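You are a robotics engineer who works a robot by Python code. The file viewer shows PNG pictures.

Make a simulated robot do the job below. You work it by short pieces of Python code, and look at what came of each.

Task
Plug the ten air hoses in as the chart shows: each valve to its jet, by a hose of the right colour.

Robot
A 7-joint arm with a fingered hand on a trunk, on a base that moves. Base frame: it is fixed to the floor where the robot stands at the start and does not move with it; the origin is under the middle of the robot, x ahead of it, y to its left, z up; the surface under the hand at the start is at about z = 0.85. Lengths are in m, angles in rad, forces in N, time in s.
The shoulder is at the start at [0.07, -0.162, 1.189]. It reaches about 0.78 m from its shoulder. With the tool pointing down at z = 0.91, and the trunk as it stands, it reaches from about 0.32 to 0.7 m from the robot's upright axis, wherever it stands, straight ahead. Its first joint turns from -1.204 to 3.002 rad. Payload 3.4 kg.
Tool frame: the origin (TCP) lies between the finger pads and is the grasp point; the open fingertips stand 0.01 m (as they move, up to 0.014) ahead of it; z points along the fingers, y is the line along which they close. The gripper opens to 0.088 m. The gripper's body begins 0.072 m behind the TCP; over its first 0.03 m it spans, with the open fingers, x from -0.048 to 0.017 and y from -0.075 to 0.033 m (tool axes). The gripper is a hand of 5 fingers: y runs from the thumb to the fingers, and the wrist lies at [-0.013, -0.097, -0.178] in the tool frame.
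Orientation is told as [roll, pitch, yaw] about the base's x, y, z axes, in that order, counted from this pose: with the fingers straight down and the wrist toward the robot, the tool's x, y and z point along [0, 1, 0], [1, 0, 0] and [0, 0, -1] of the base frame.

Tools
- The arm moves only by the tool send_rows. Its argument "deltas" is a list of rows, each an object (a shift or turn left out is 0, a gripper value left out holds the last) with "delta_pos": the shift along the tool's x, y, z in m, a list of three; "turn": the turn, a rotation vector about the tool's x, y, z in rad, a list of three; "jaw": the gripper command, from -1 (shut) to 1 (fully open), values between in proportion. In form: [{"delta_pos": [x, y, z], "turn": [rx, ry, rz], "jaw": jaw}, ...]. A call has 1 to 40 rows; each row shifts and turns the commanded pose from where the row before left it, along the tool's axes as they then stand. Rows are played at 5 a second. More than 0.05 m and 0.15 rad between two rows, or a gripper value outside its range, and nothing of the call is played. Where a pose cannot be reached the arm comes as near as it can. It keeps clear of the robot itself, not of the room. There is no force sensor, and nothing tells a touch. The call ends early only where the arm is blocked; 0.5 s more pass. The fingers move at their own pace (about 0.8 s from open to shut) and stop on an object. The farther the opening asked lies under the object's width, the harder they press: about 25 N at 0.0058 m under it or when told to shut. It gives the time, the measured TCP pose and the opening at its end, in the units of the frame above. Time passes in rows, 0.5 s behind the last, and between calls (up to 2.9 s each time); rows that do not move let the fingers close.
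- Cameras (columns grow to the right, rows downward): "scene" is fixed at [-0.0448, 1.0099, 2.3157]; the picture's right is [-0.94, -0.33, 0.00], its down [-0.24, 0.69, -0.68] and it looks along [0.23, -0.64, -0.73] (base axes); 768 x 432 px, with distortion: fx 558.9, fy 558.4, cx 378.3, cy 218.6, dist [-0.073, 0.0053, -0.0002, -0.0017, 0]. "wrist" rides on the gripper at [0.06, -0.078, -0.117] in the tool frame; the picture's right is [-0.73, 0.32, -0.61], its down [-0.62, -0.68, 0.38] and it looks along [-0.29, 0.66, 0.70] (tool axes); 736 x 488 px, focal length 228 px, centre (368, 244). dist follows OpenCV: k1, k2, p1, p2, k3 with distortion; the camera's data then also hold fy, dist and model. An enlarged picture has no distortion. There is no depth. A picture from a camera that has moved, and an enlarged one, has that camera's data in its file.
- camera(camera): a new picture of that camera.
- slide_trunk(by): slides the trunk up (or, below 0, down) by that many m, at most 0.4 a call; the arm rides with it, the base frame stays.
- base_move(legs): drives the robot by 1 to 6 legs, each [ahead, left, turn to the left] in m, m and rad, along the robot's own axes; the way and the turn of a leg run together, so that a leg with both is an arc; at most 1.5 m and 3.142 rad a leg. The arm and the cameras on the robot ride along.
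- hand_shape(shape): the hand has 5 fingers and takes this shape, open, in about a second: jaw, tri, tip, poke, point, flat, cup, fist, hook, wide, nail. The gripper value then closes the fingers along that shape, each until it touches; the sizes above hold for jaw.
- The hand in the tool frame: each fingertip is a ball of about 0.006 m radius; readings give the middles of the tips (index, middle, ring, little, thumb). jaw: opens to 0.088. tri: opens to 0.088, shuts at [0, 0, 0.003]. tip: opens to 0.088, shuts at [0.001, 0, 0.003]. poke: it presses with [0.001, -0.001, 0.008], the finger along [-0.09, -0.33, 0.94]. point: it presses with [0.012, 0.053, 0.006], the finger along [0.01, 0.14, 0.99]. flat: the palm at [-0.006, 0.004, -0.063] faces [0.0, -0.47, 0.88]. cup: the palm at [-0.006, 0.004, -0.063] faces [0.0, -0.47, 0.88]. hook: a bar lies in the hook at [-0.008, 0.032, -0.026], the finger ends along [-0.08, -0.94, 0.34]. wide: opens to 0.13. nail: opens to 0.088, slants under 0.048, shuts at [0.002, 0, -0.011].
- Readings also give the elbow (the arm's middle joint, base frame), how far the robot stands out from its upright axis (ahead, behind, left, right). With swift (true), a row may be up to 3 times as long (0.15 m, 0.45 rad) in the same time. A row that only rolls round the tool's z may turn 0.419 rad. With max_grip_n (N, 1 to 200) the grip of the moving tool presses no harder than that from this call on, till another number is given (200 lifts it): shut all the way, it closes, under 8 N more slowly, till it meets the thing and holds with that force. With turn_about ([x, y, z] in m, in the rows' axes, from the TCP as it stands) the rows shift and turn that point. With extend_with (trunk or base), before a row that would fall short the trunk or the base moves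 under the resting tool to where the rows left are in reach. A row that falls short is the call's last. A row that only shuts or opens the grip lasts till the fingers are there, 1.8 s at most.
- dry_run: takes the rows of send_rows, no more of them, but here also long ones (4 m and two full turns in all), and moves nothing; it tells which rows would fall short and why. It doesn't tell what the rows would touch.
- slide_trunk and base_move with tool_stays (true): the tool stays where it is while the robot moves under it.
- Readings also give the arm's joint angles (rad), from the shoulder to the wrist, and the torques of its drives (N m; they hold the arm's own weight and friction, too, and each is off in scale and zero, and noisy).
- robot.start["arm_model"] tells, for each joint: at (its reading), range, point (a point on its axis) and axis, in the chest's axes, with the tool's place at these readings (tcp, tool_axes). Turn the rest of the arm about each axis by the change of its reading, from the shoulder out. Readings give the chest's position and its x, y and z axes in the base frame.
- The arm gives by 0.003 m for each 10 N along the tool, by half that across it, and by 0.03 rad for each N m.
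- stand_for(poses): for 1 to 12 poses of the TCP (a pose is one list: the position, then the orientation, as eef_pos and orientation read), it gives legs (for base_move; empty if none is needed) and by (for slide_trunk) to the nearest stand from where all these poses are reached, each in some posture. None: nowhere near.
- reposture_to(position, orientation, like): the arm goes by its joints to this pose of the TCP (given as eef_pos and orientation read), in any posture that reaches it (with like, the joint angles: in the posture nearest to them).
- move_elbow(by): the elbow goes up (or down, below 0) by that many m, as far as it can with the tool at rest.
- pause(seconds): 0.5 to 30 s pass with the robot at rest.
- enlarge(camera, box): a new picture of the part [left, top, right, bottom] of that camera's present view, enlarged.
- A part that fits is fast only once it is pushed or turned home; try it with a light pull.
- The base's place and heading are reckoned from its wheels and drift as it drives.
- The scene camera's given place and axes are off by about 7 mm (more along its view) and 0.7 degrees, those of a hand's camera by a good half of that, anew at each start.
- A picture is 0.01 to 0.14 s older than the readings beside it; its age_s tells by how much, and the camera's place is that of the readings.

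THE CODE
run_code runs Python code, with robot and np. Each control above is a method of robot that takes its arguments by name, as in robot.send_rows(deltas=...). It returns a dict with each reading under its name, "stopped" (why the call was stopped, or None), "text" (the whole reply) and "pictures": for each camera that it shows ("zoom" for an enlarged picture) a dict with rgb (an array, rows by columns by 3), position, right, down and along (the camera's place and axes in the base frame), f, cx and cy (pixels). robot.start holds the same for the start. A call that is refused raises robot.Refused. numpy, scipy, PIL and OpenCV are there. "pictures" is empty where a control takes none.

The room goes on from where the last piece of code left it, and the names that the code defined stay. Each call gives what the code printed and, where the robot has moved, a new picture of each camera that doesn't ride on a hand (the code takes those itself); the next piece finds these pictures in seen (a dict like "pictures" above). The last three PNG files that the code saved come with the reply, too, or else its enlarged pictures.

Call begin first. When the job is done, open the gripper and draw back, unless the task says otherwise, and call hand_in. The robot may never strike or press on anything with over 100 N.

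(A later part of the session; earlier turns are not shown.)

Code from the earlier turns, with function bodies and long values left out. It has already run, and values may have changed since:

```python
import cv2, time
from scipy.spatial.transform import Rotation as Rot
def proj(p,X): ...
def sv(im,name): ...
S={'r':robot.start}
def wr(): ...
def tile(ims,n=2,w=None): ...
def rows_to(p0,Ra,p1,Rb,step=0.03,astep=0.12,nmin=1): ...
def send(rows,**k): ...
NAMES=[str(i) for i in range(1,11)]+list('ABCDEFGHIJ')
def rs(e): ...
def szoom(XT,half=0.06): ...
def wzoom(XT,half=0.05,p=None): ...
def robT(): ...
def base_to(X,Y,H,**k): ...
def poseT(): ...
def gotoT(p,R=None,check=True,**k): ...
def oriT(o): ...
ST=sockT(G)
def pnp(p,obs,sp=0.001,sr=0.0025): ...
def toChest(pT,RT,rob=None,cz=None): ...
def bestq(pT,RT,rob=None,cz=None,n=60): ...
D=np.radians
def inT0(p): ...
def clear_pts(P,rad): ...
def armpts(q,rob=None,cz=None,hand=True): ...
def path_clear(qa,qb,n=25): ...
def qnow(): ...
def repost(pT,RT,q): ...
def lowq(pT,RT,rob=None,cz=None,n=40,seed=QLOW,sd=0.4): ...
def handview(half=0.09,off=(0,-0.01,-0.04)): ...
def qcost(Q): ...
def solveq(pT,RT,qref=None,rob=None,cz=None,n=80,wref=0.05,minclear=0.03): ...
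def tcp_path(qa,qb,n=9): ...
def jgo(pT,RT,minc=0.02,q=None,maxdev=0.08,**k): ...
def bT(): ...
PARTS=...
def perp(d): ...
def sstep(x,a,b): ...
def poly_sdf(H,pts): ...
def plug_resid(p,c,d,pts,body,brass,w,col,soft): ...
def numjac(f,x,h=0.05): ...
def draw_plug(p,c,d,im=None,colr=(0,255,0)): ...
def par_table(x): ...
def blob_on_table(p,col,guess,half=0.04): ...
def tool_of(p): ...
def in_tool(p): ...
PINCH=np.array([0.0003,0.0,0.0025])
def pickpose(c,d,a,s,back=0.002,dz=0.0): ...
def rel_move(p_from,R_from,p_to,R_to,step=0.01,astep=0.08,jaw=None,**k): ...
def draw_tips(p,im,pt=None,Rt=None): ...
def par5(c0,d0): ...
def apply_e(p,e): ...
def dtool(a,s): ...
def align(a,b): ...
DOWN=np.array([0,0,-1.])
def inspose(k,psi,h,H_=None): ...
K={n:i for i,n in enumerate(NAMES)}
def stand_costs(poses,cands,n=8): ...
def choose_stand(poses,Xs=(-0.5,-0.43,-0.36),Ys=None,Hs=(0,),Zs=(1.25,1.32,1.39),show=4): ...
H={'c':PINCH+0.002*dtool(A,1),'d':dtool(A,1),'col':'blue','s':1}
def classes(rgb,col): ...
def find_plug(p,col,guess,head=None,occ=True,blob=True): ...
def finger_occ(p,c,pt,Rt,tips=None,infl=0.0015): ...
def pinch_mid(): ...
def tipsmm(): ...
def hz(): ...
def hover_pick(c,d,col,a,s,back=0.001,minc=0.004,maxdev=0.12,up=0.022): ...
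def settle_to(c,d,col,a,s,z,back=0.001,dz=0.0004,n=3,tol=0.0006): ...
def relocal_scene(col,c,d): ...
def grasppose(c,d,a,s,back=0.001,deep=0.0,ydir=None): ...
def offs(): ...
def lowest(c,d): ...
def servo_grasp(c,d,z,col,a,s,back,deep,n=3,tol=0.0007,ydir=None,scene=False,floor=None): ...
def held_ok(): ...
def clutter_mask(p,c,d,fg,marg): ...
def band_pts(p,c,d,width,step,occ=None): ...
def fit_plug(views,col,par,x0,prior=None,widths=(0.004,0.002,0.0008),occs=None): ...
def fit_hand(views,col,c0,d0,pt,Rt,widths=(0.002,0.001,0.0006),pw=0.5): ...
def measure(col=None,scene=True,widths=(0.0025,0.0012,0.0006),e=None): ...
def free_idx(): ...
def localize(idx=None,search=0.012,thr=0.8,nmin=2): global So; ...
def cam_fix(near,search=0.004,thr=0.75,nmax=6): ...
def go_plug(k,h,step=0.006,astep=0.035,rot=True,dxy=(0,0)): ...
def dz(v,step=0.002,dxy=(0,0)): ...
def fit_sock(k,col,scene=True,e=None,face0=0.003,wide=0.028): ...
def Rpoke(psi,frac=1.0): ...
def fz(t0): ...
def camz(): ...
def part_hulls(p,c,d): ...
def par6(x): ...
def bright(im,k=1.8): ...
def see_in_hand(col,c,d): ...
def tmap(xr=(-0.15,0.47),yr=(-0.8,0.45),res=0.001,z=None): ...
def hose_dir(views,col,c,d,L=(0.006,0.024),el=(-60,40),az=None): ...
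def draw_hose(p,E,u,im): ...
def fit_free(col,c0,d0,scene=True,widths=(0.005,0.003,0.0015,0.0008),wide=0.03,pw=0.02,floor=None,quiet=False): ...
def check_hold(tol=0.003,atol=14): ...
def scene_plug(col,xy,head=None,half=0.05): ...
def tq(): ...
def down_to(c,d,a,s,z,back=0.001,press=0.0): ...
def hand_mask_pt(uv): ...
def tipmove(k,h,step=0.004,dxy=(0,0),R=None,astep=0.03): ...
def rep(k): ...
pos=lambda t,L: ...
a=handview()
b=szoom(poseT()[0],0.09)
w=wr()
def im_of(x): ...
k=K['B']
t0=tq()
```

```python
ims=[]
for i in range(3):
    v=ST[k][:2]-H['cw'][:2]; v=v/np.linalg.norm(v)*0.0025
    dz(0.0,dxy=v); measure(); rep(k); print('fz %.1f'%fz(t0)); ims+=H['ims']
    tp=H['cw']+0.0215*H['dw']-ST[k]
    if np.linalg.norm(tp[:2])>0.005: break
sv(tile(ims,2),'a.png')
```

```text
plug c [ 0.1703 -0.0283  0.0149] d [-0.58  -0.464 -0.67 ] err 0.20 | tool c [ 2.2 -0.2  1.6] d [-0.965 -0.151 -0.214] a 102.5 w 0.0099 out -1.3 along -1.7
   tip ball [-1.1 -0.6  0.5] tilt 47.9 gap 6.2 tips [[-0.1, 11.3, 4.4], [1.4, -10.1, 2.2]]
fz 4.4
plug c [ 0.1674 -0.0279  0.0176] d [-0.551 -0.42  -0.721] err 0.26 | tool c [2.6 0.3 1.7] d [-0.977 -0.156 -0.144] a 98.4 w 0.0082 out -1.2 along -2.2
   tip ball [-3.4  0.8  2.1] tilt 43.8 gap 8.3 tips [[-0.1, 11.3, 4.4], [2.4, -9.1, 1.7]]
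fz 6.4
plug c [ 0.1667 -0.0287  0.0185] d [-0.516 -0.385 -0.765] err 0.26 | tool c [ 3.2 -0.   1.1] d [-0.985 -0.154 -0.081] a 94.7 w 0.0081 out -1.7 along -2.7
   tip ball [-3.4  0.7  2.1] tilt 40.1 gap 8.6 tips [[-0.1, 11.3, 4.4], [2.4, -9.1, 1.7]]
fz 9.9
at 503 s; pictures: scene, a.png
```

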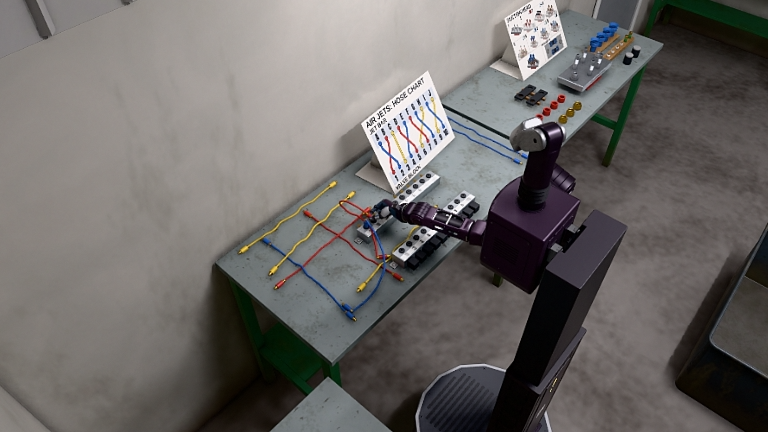

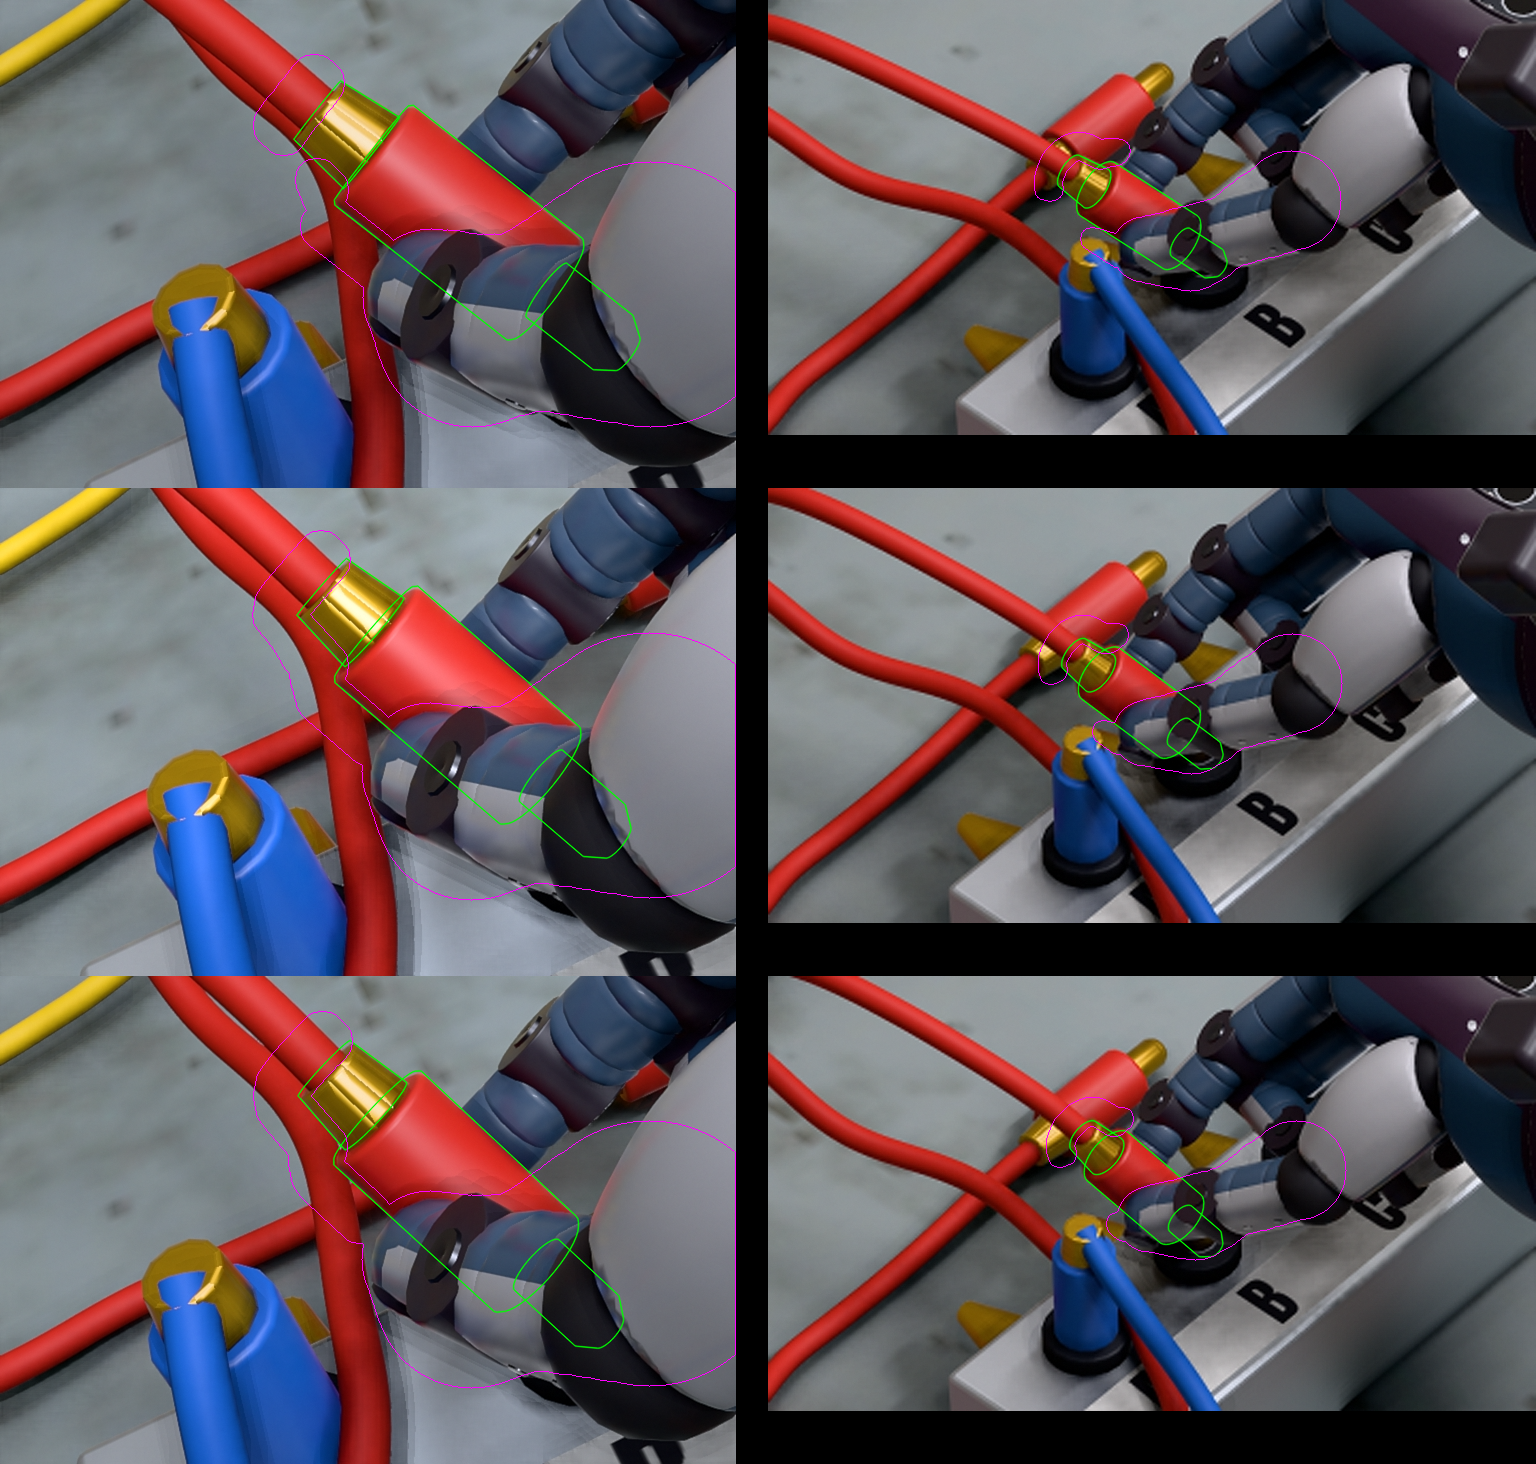

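```python
ims=[]
for i in range(3):
    v=H['dw'][:2]; v=v/np.linalg.norm(v)*0.0025
    f=fz(t0)
    dz(0.0015 if f>8 else (0.0007 if f>5 else 0),dxy=v); measure(); rep(k); print('fz %.1f'%fz(t0)); ims+=H['ims']
    tp=H['cw']+0.0215*H['dw']-ST[k]
    if np.linalg.norm(tp[:2])>0.0055: break
sv(tile(ims[-2:],2),'a.png')
```

```text
plug c [ 0.1668 -0.0309  0.0198] d [-0.422 -0.341 -0.84 ] err 0.22 | tool c [2.4 0.7 2.1] d [-0.993 -0.112  0.041] a 87.6 w 0.008 out -0.3 along -2.2
   tip ball [-1.2 -0.5  1.7] tilt 32.8 gap 8.9 tips [[1.0, 10.4, 3.4], [2.4, -9.1, 1.7]]
fz 9.2
plug c [ 0.1648 -0.0332  0.0219] d [-0.278 -0.231 -0.932] err 0.30 | tool c [3.  0.9 2. ] d [-0.969 -0.074  0.235] a 76.4 w 0.008 out 0.1 along -2.8
   tip ball [-0.1 -0.4  1.9] tilt 21.2 gap 9.8 tips [[1.0, 10.4, 3.4], [1.0, -8.9, 2.1]]
fz 10.9
plug c [ 0.1636 -0.0366  0.0223] d [-0.141 -0.149 -0.979] err 0.34 | tool c [1.8 2.6 3.9] d [-0.922 -0.02   0.387] a 67.2 w 0.0081 out 1.9 along -0.8
   tip ball [ 1.7 -2.1  1.3] tilt 11.8 gap 9.6 tips [[1.0, 10.4, 3.4], [-0.4, -9.8, 1.6]]
fz 10.4
at 505 s; pictures: scene, a.png
```

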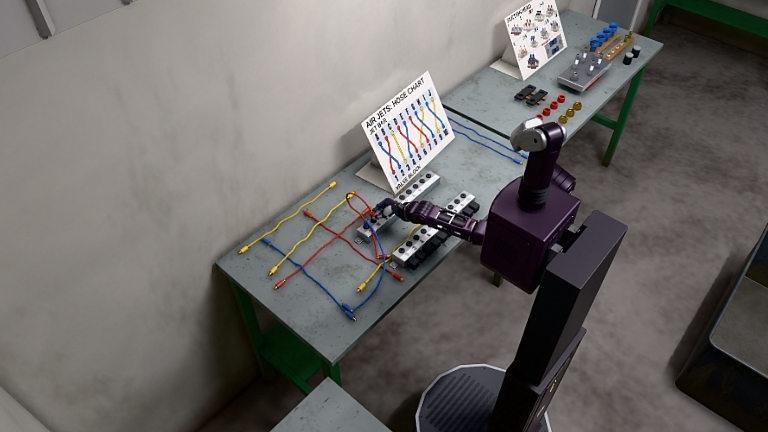

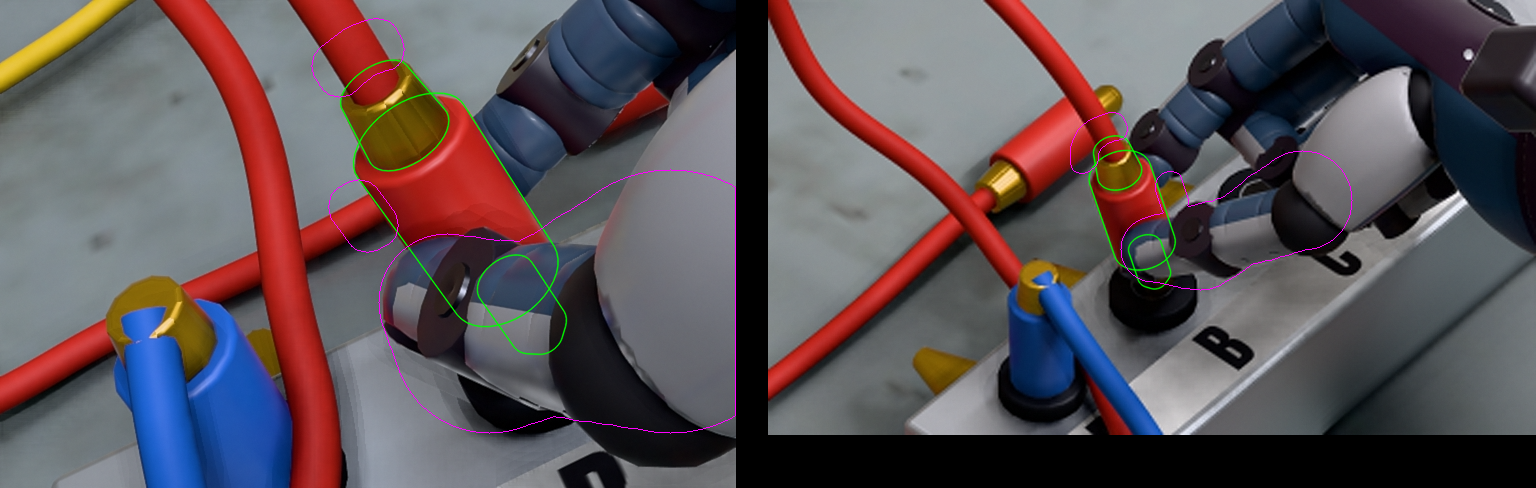

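```python
ims=[]
v=H['dw'][:2]; v=v/np.linalg.norm(v)*0.0022
dz(0.0,dxy=v); g,c,d,im,vs=fit_sock(k,'red',face0=0.008); print('fz %.1f'%fz(t0),tipsmm()); 
v=-(-d[:2])*0.02*0.7
dz(-0.0015,dxy=v); g,c,d,im,vs=fit_sock(k,'red',face0=g); print('fz %.1f'%fz(t0),tipsmm()); ims+=im
v=-(-d[:2])*0.02*0.7
dz(-0.0015,dxy=v); g,c,d,im,vs=fit_sock(k,'red',face0=g); print('fz %.1f'%fz(t0),tipsmm()); ims+=im
print(poseT()[0])
sv(tile(ims,2),'a.png')
```

```text
B gap 10.7 mm tilt [-4.5 -4.5] xy [-0.5 -0.7] fit 0.40
fz 10.5 [[1.0, 10.4, 3.4], [-7.5, -2.4, -49.3], [-0.4, -9.8, 1.6]]
B gap 12.2 mm tilt [-1.  -0.5] xy [-1.2 -0.1] fit 0.35
fz 13.7 [[1.0, 10.4, 3.4], [-7.5, -2.4, -49.3], [-0.4, -9.8, 1.6]]
B gap 12.0 mm tilt [-1.6 -0.4] xy [-1.3 -0.1] fit 0.33
fz 15.6 [[1.0, 10.4, 3.4], [-7.5, -2.4, -49.3], [-0.4, -9.8, 1.6]]
[ 0.1575 -0.0405  0.0224]
at 507 s; pictures: scene, a.png
```

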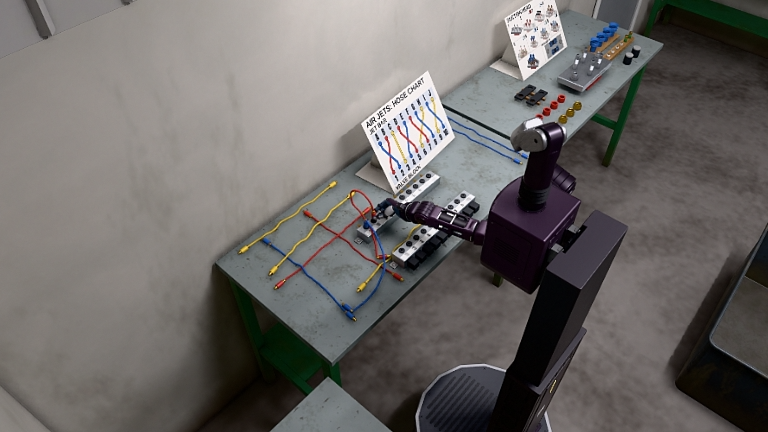

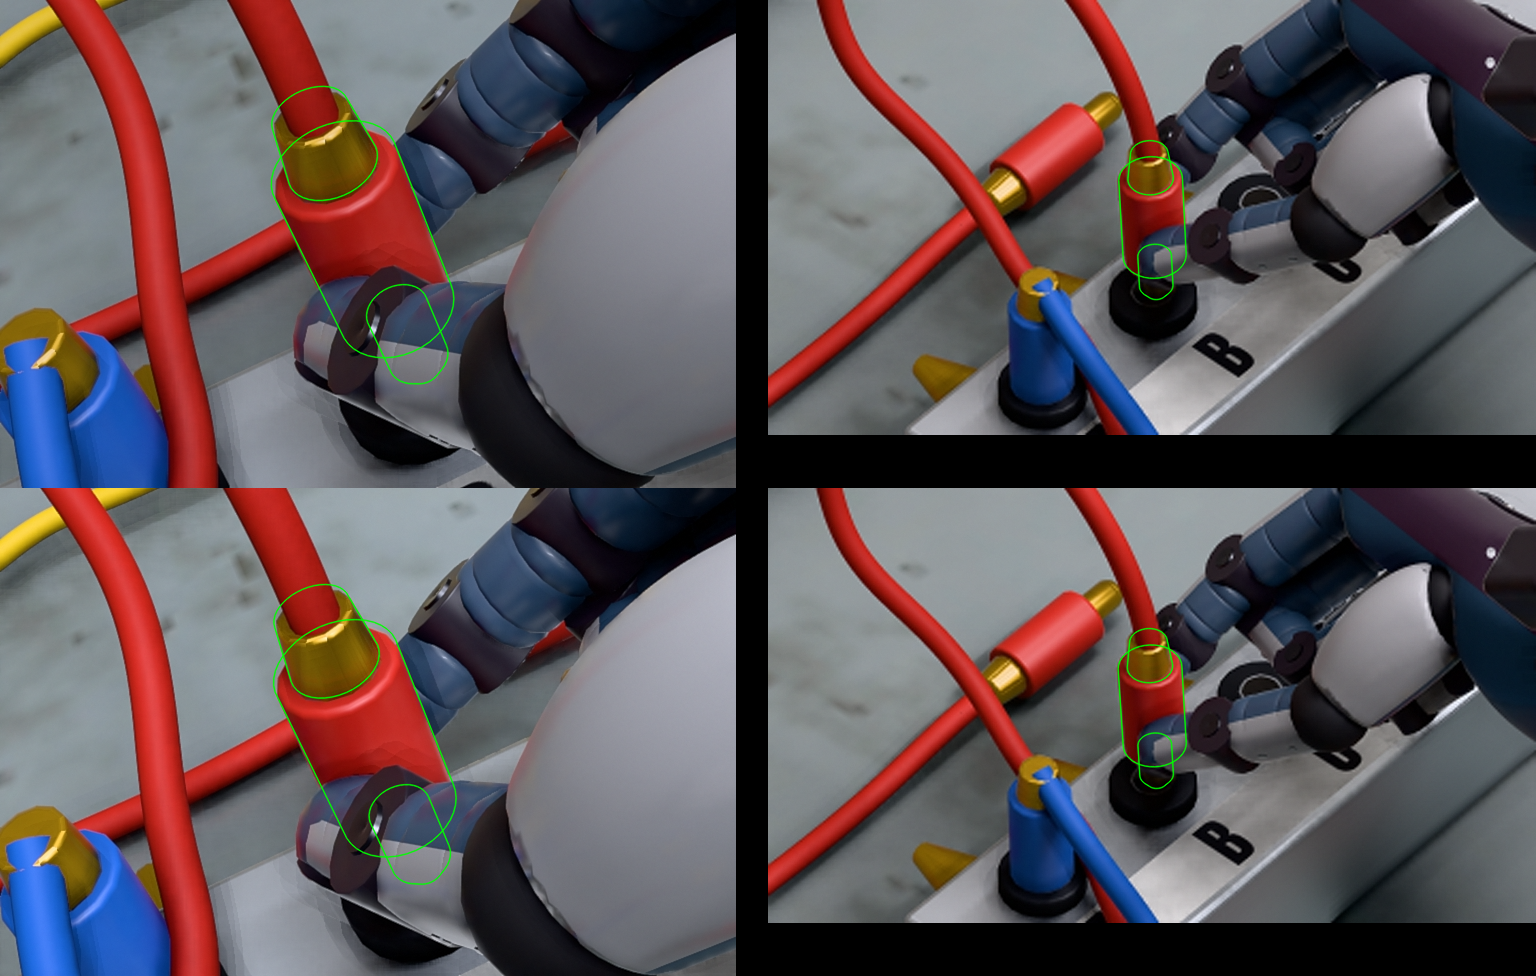

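```python
z0=szoom(ST[k]+[0,0,0.006],0.018)
dz(0.002); print('fz %.1f'%fz(t0)); dz(0.002); print('fz %.1f'%fz(t0),poseT()[0])
g,c,d,im,vs=fit_sock(k,'red',face0=0.012)
z1=szoom(ST[k]+[0,0,0.006],0.018)
def mark(z,k):
    im=z['rgb'].copy(); a_=np.linspace(0,2*np.pi,40)
    for r_ in (0.0044,0.0107):
        P=proj(z,ST[k]+r_*np.c_[np.cos(a_),np.sin(a_),0*a_]); cv2.polylines(im,[P.round().astype(np.int32)],True,(0,255,0),1)
    return im
def gam(im,g=0.55): return (255*(im/255.)**g).astype(np.uint8)
sv(tile([gam(z0['rgb']),gam(mark(z1,k)),gam(mark(vs[0],k)),gam(z1['rgb'])],2),'a.png')
```

```text
fz 11.0
fz 8.9 [ 0.1566 -0.0392  0.0235]
B gap 11.5 mm tilt [-1.   0.9] xy [-1.  -0.4] fit 0.34
at 508 s; pictures: scene, a.png
```

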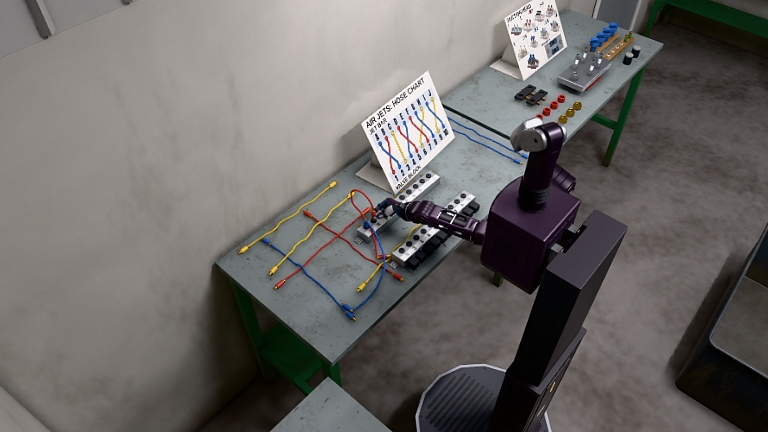

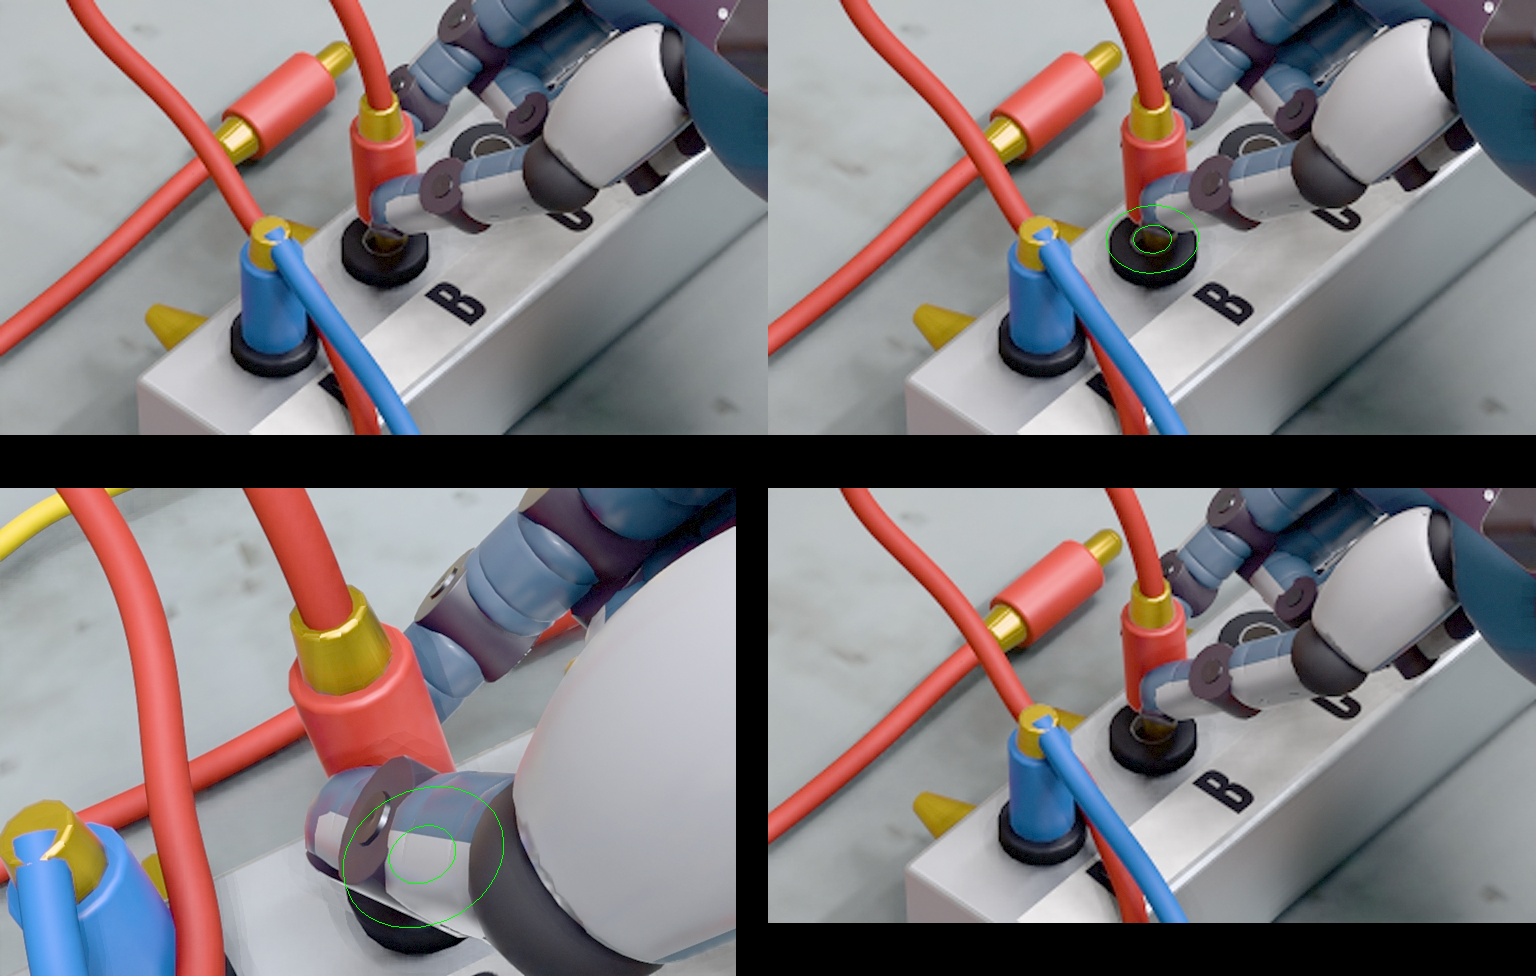

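```python
def turn_pinch(w,n,shift=(0,0,0),pt_=None):
    "turn the hand by world rotation vector w about the pinch, in n rows"
    pt,Rt=poseT(); P=PINCH if pt_ is None else pt_; R1=Rot.from_rotvec(w).as_matrix()@Rt
    p1=pt+Rt@P+np.array(shift)-R1@P
    return send(rows_to(pt,Rt,p1,R1,1,1,nmin=n))
pt,Rt=poseT(); print(Rt[:,2])
w=Rt[:,1]*D(-7); print((Rot.from_rotvec(w).as_matrix()@Rt)[:,2])
if (Rot.from_rotvec(w).as_matrix()@Rt)[2,2]>Rt[2,2]: w=-w
ims=[]
for i in range(2):
    turn_pinch(w,5); print('fz %.1f'%fz(t0),poseT()[0],tipsmm()); g,c,d,im,vs=fit_sock(k,'red',face0=0.009); ims+=im
sv(tile(ims,2),'a.png')
```

```text
[ 0.53    0.6291 -0.5686]
[ 0.4822  0.5708 -0.6646]
fz 6.7 [ 0.1565 -0.0406  0.0226] [[1.0, 10.4, 3.4], [-7.5, -2.4, -49.3], [-0.4, -9.1, 1.2]]
B gap 12.5 mm tilt [ 1.  -2.4] xy [ 0.1 -0.8] fit 0.35
fz 7.7 [ 0.1556 -0.0401  0.0229] [[1.0, 10.4, 3.4], [-7.5, -2.4, -49.3], [-0.4, -9.1, 1.2]]
B gap 14.5 mm tilt [ 3.3 -1. ] xy [-0.4 -0.2] fit 0.39
at 511 s; pictures: scene, a.png
```

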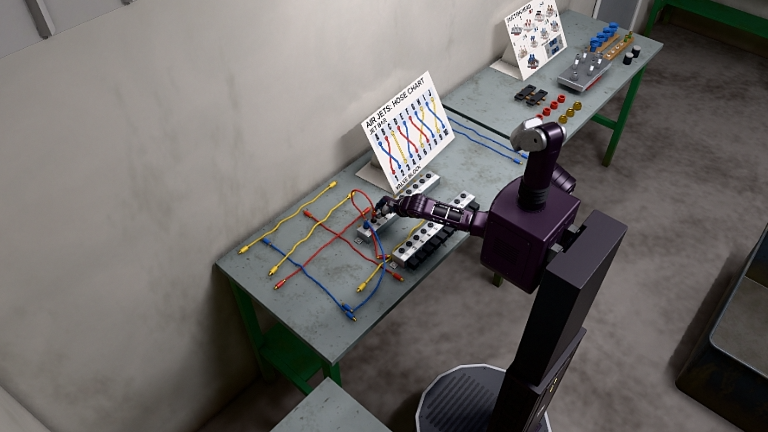

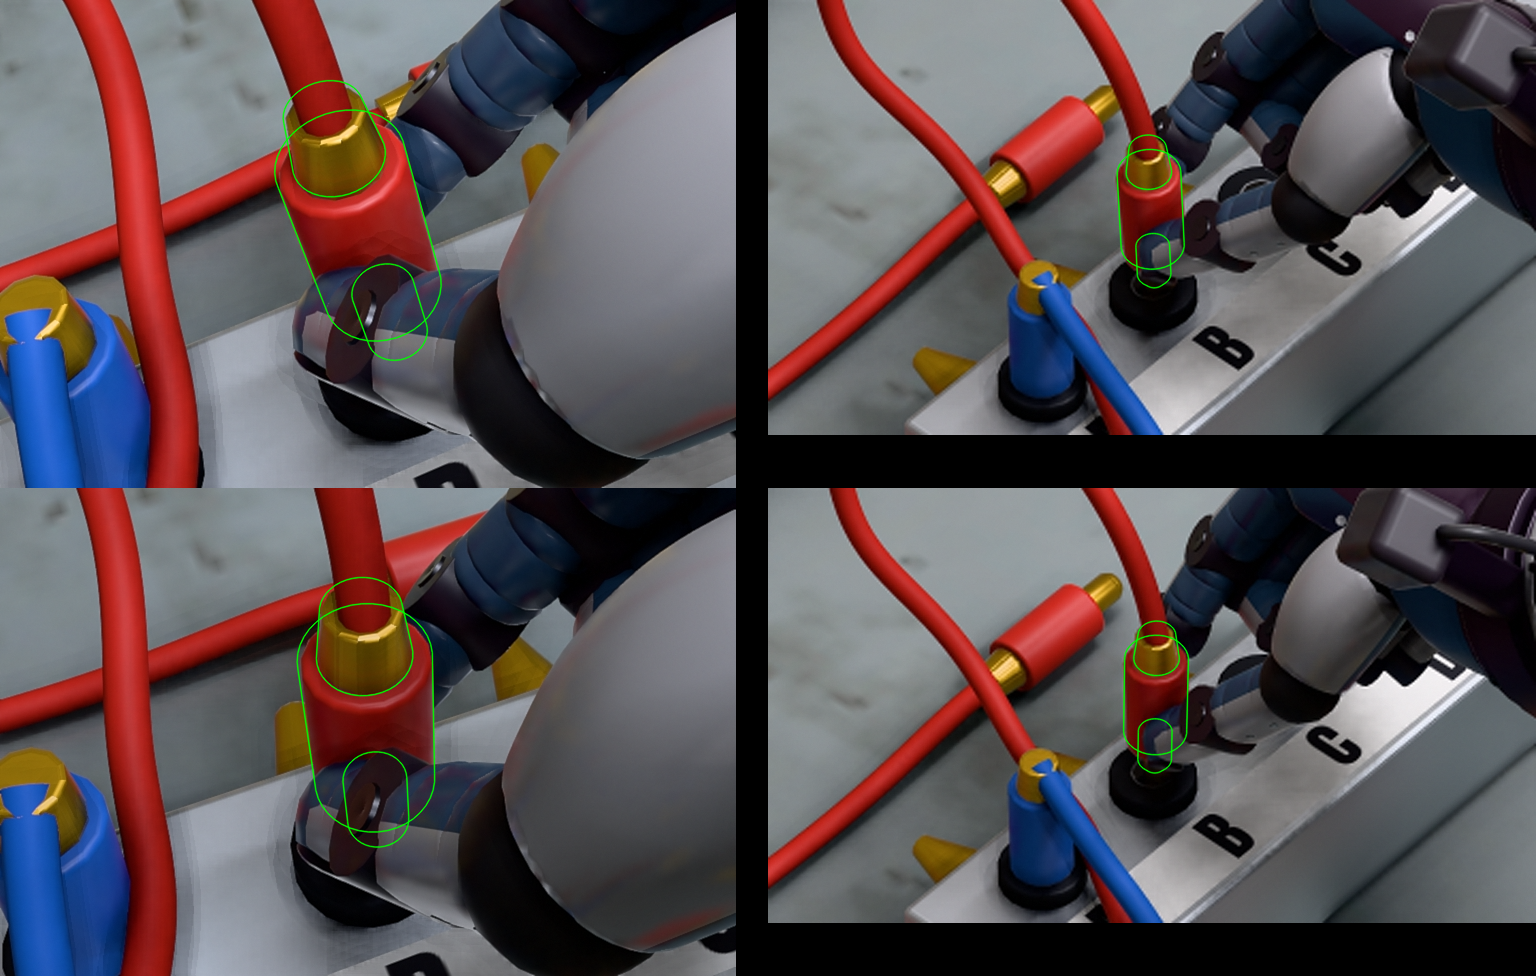

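```python
ims=[]
for i in range(3):
    dz(-0.0015); print('fz %.1f'%fz(t0),poseT()[0].round(4),tipsmm()); z=wzoom(ST[k]+[0,0,0.02],0.028); s_=szoom(ST[k]+[0,0,0.015],0.02); ims+=[z['rgb'],s_['rgb']]
sv(tile(ims,2),'a.png')
```

```text
fz 8.8 [ 0.1573 -0.0394  0.0227] [[1.0, 10.4, 3.4], [-7.5, -2.4, -49.3], [2.1, -9.1, 2.7]]
fz 7.2 [ 0.1575 -0.041   0.0206] [[1.0, 10.4, 3.4], [-7.5, -2.4, -49.3], [2.3, -9.2, 2.3]]
fz 7.6 [ 0.1574 -0.0409  0.0206] [[1.0, 10.4, 3.4], [-7.5, -2.4, -49.3], [1.2, -9.2, 2.0]]
at 513 s; pictures: scene, a.png
```

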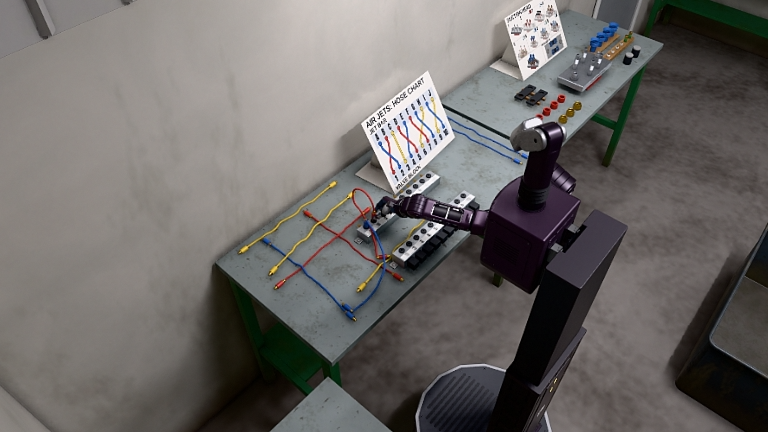

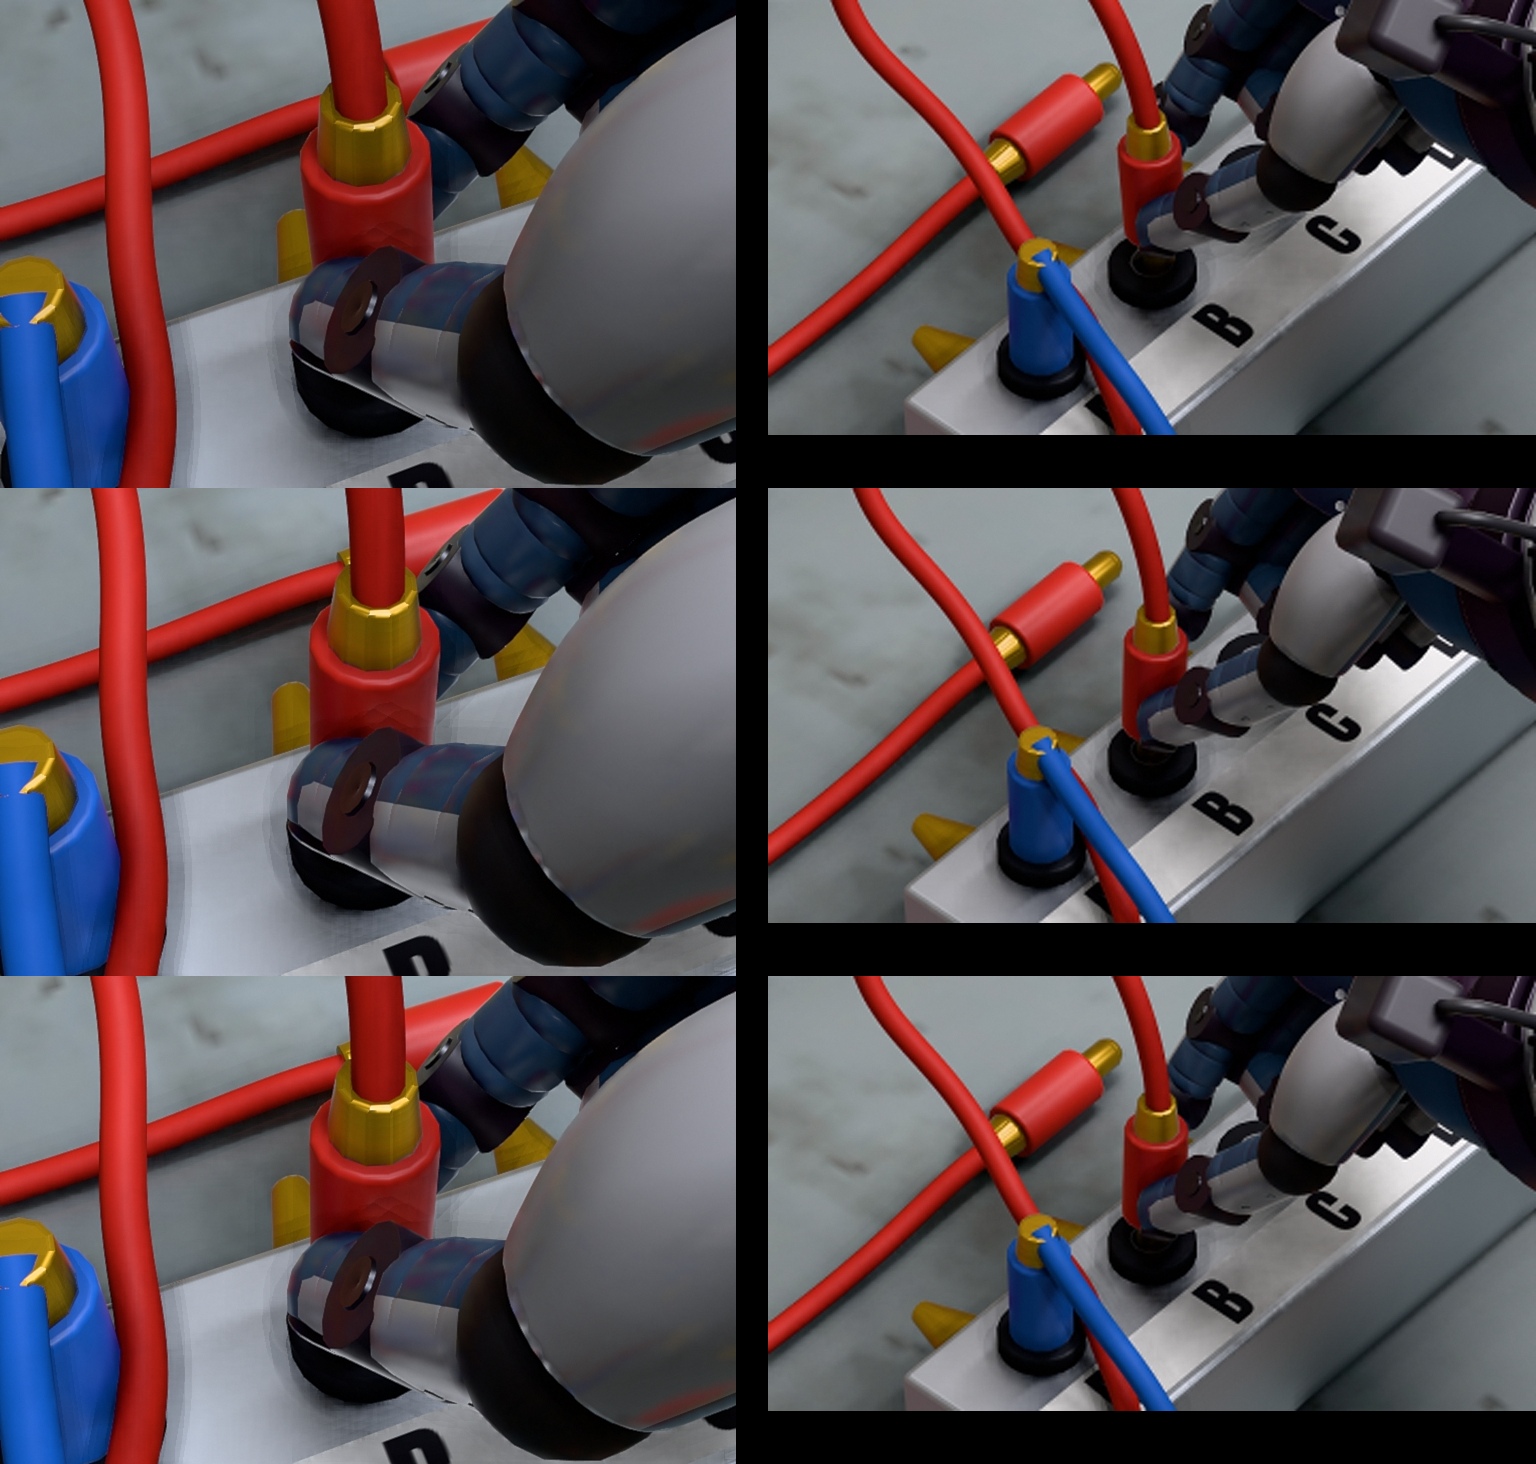

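```python
def gap_scene(k,col,show=True,rng=(-0.002,0.016)):
    "gap from the brass collar in the scene view (upright plug)"
    s_=szoom(ST[k]+[0,0,0.018],0.02); b,w=classes(s_['rgb'],col); best=[]
    for g in np.arange(rng[0],rng[1],0.0003):
      for dx in (-0.001,0,0.001):
        c=ST[k]+[0,0,0.013+g]+dx*s_['right']; Hs=part_hulls(s_,c,DOWN); ms=[]
        for Hh in Hs:
            m=np.zeros(b.shape,np.uint8); cv2.fillConvexPoly(m,Hh.round().astype(np.int32),1); ms.append(m>0)
        nm=[p[0] for p in PARTS]; ci=int(np.argmin([Hh[:,1].mean() for Hh in Hs]))
        best.append((w[ms[ci]].mean(),g,dx))
    sc,g,dx=max(best); print(NAMES[k],'collar gap %.1f score %.2f dx %.0f'%(g*1000,sc,dx*1000))
    return g,draw_plug(s_,ST[k]+[0,0,0.013+g]+dx*s_['right'],DOWN)
print(PARTS)
g,im=gap_scene(K['A'],'blue'); ims=[im]
g,im=gap_scene(k,'red'); ims+=[im]
send([{'jaw':-1}]*2,max_grip_n=28); print(tipsmm())
for i in range(4):
    dz(-0.0015); print('fz %.1f'%fz(t0),poseT()[0].round(4),tipsmm()); g,im=gap_scene(k,'red'); ims+=[im]
    if g<0.001: break
sv(tile(ims,2),'a.png')
```

```text
[('brass', [(0.013, 0.0039), (0.0228, 0.0039), (0.025, 0.0024)]), ('body', [(-0.013, 0.0069), (-0.0126, 0.0073), (0.0126, 0.0073), (0.013, 0.0069)]), ('brass', [(-0.021, 0.0043), (-0.013, 0.0052)])]
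A collar gap 0.1 score 0.57 dx 0
B collar gap 10.9 score 0.62 dx 1
[[1.0, 10.4, 3.4], [-7.5, -2.4, -49.3], [1.2, -9.2, 2.0]]
fz 9.5 [ 0.1569 -0.0403  0.0177] [[1.0, 10.4, 3.4], [-7.5, -2.4, -49.3], [1.2, -9.1, 0.8]]
B collar gap 10.3 score 0.63 dx 1
fz 10.2 [ 0.1557 -0.04    0.0175] [[1.0, 10.4, 3.4], [-7.5, -2.4, -49.3], [1.2, -9.1, 0.8]]
B collar gap 7.9 score 0.62 dx 1
fz 12.6 [ 0.1556 -0.0399  0.017 ] [[1.0, 10.4, 3.4], [-7.5, -2.4, -49.3], [1.2, -9.1, 0.8]]
B collar gap 7.9 score 0.64 dx 1
fz 12.7 [ 0.1571 -0.04    0.0161] [[1.0, 10.4, 3.4], [-7.5, -2.4, -49.3], [2.2, -8.7, 1.4]]
B collar gap 8.2 score 0.65 dx 1
at 516 s; pictures: scene, a.png
```

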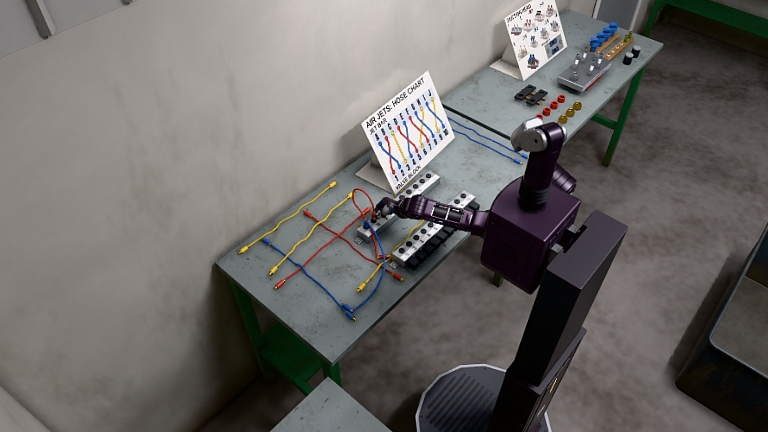

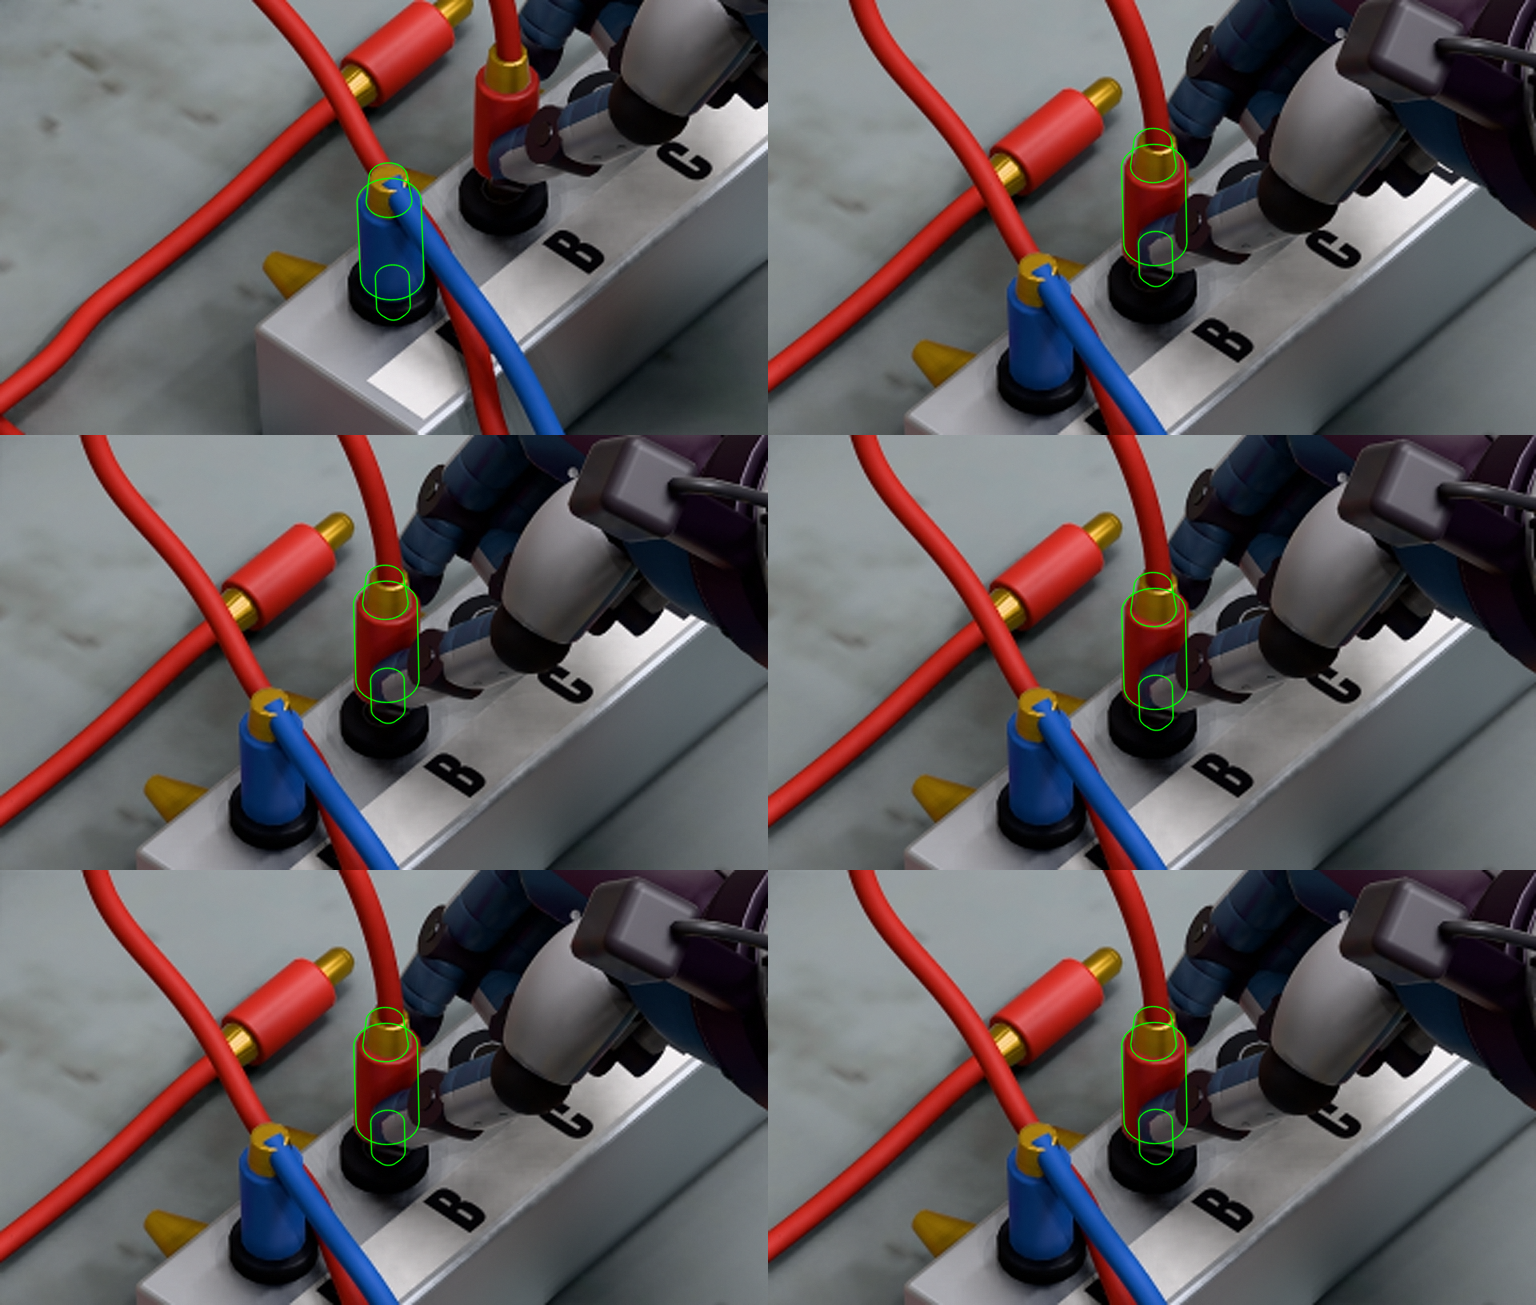

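```python
ims=[]
g,c,d,im,vs=fit_sock(k,'red',face0=0.007); ims+=im
for i in range(4):
    dz(-0.0015); print('fz %.1f'%fz(t0),poseT()[0].round(4),tipsmm()); g,im=gap_scene(k,'red')
    if g<0.001: break
g,c,d,im,vs=fit_sock(k,'red',face0=g); ims+=im
sv(tile(ims,2),'a.png')
```

```text
B gap 6.3 mm tilt [1.1 4.1] xy [ 1.3 -0.9] fit 0.32
fz 16.6 [ 0.1568 -0.0402  0.0157] [[1.0, 10.4, 3.4], [-7.5, -2.4, -49.3], [2.2, -8.7, 1.4]]
B collar gap 7.9 score 0.62 dx 1
fz 17.8 [ 0.1566 -0.0417  0.0167] [[1.0, 10.4, 3.4], [-7.5, -2.4, -49.3], [2.2, -8.7, 1.4]]
B collar gap 7.9 score 0.64 dx 1
fz 18.0 [ 0.1568 -0.0412  0.0135] [[1.0, 10.4, 3.4], [-7.5, -2.4, -49.3], [2.2, -8.7, 1.4]]
B collar gap 7.6 score 0.67 dx 1
fz 19.3 [ 0.1576 -0.0403  0.0134] [[1.0, 10.4, 3.4], [-7.5, -2.4, -49.3], [2.2, -8.7, 1.4]]
B collar gap 6.4 score 0.69 dx 1
B gap 5.9 mm tilt [2.1 1.4] xy [ 0.7 -0.3] fit 0.33
at 517 s; pictures: scene, a.png
```

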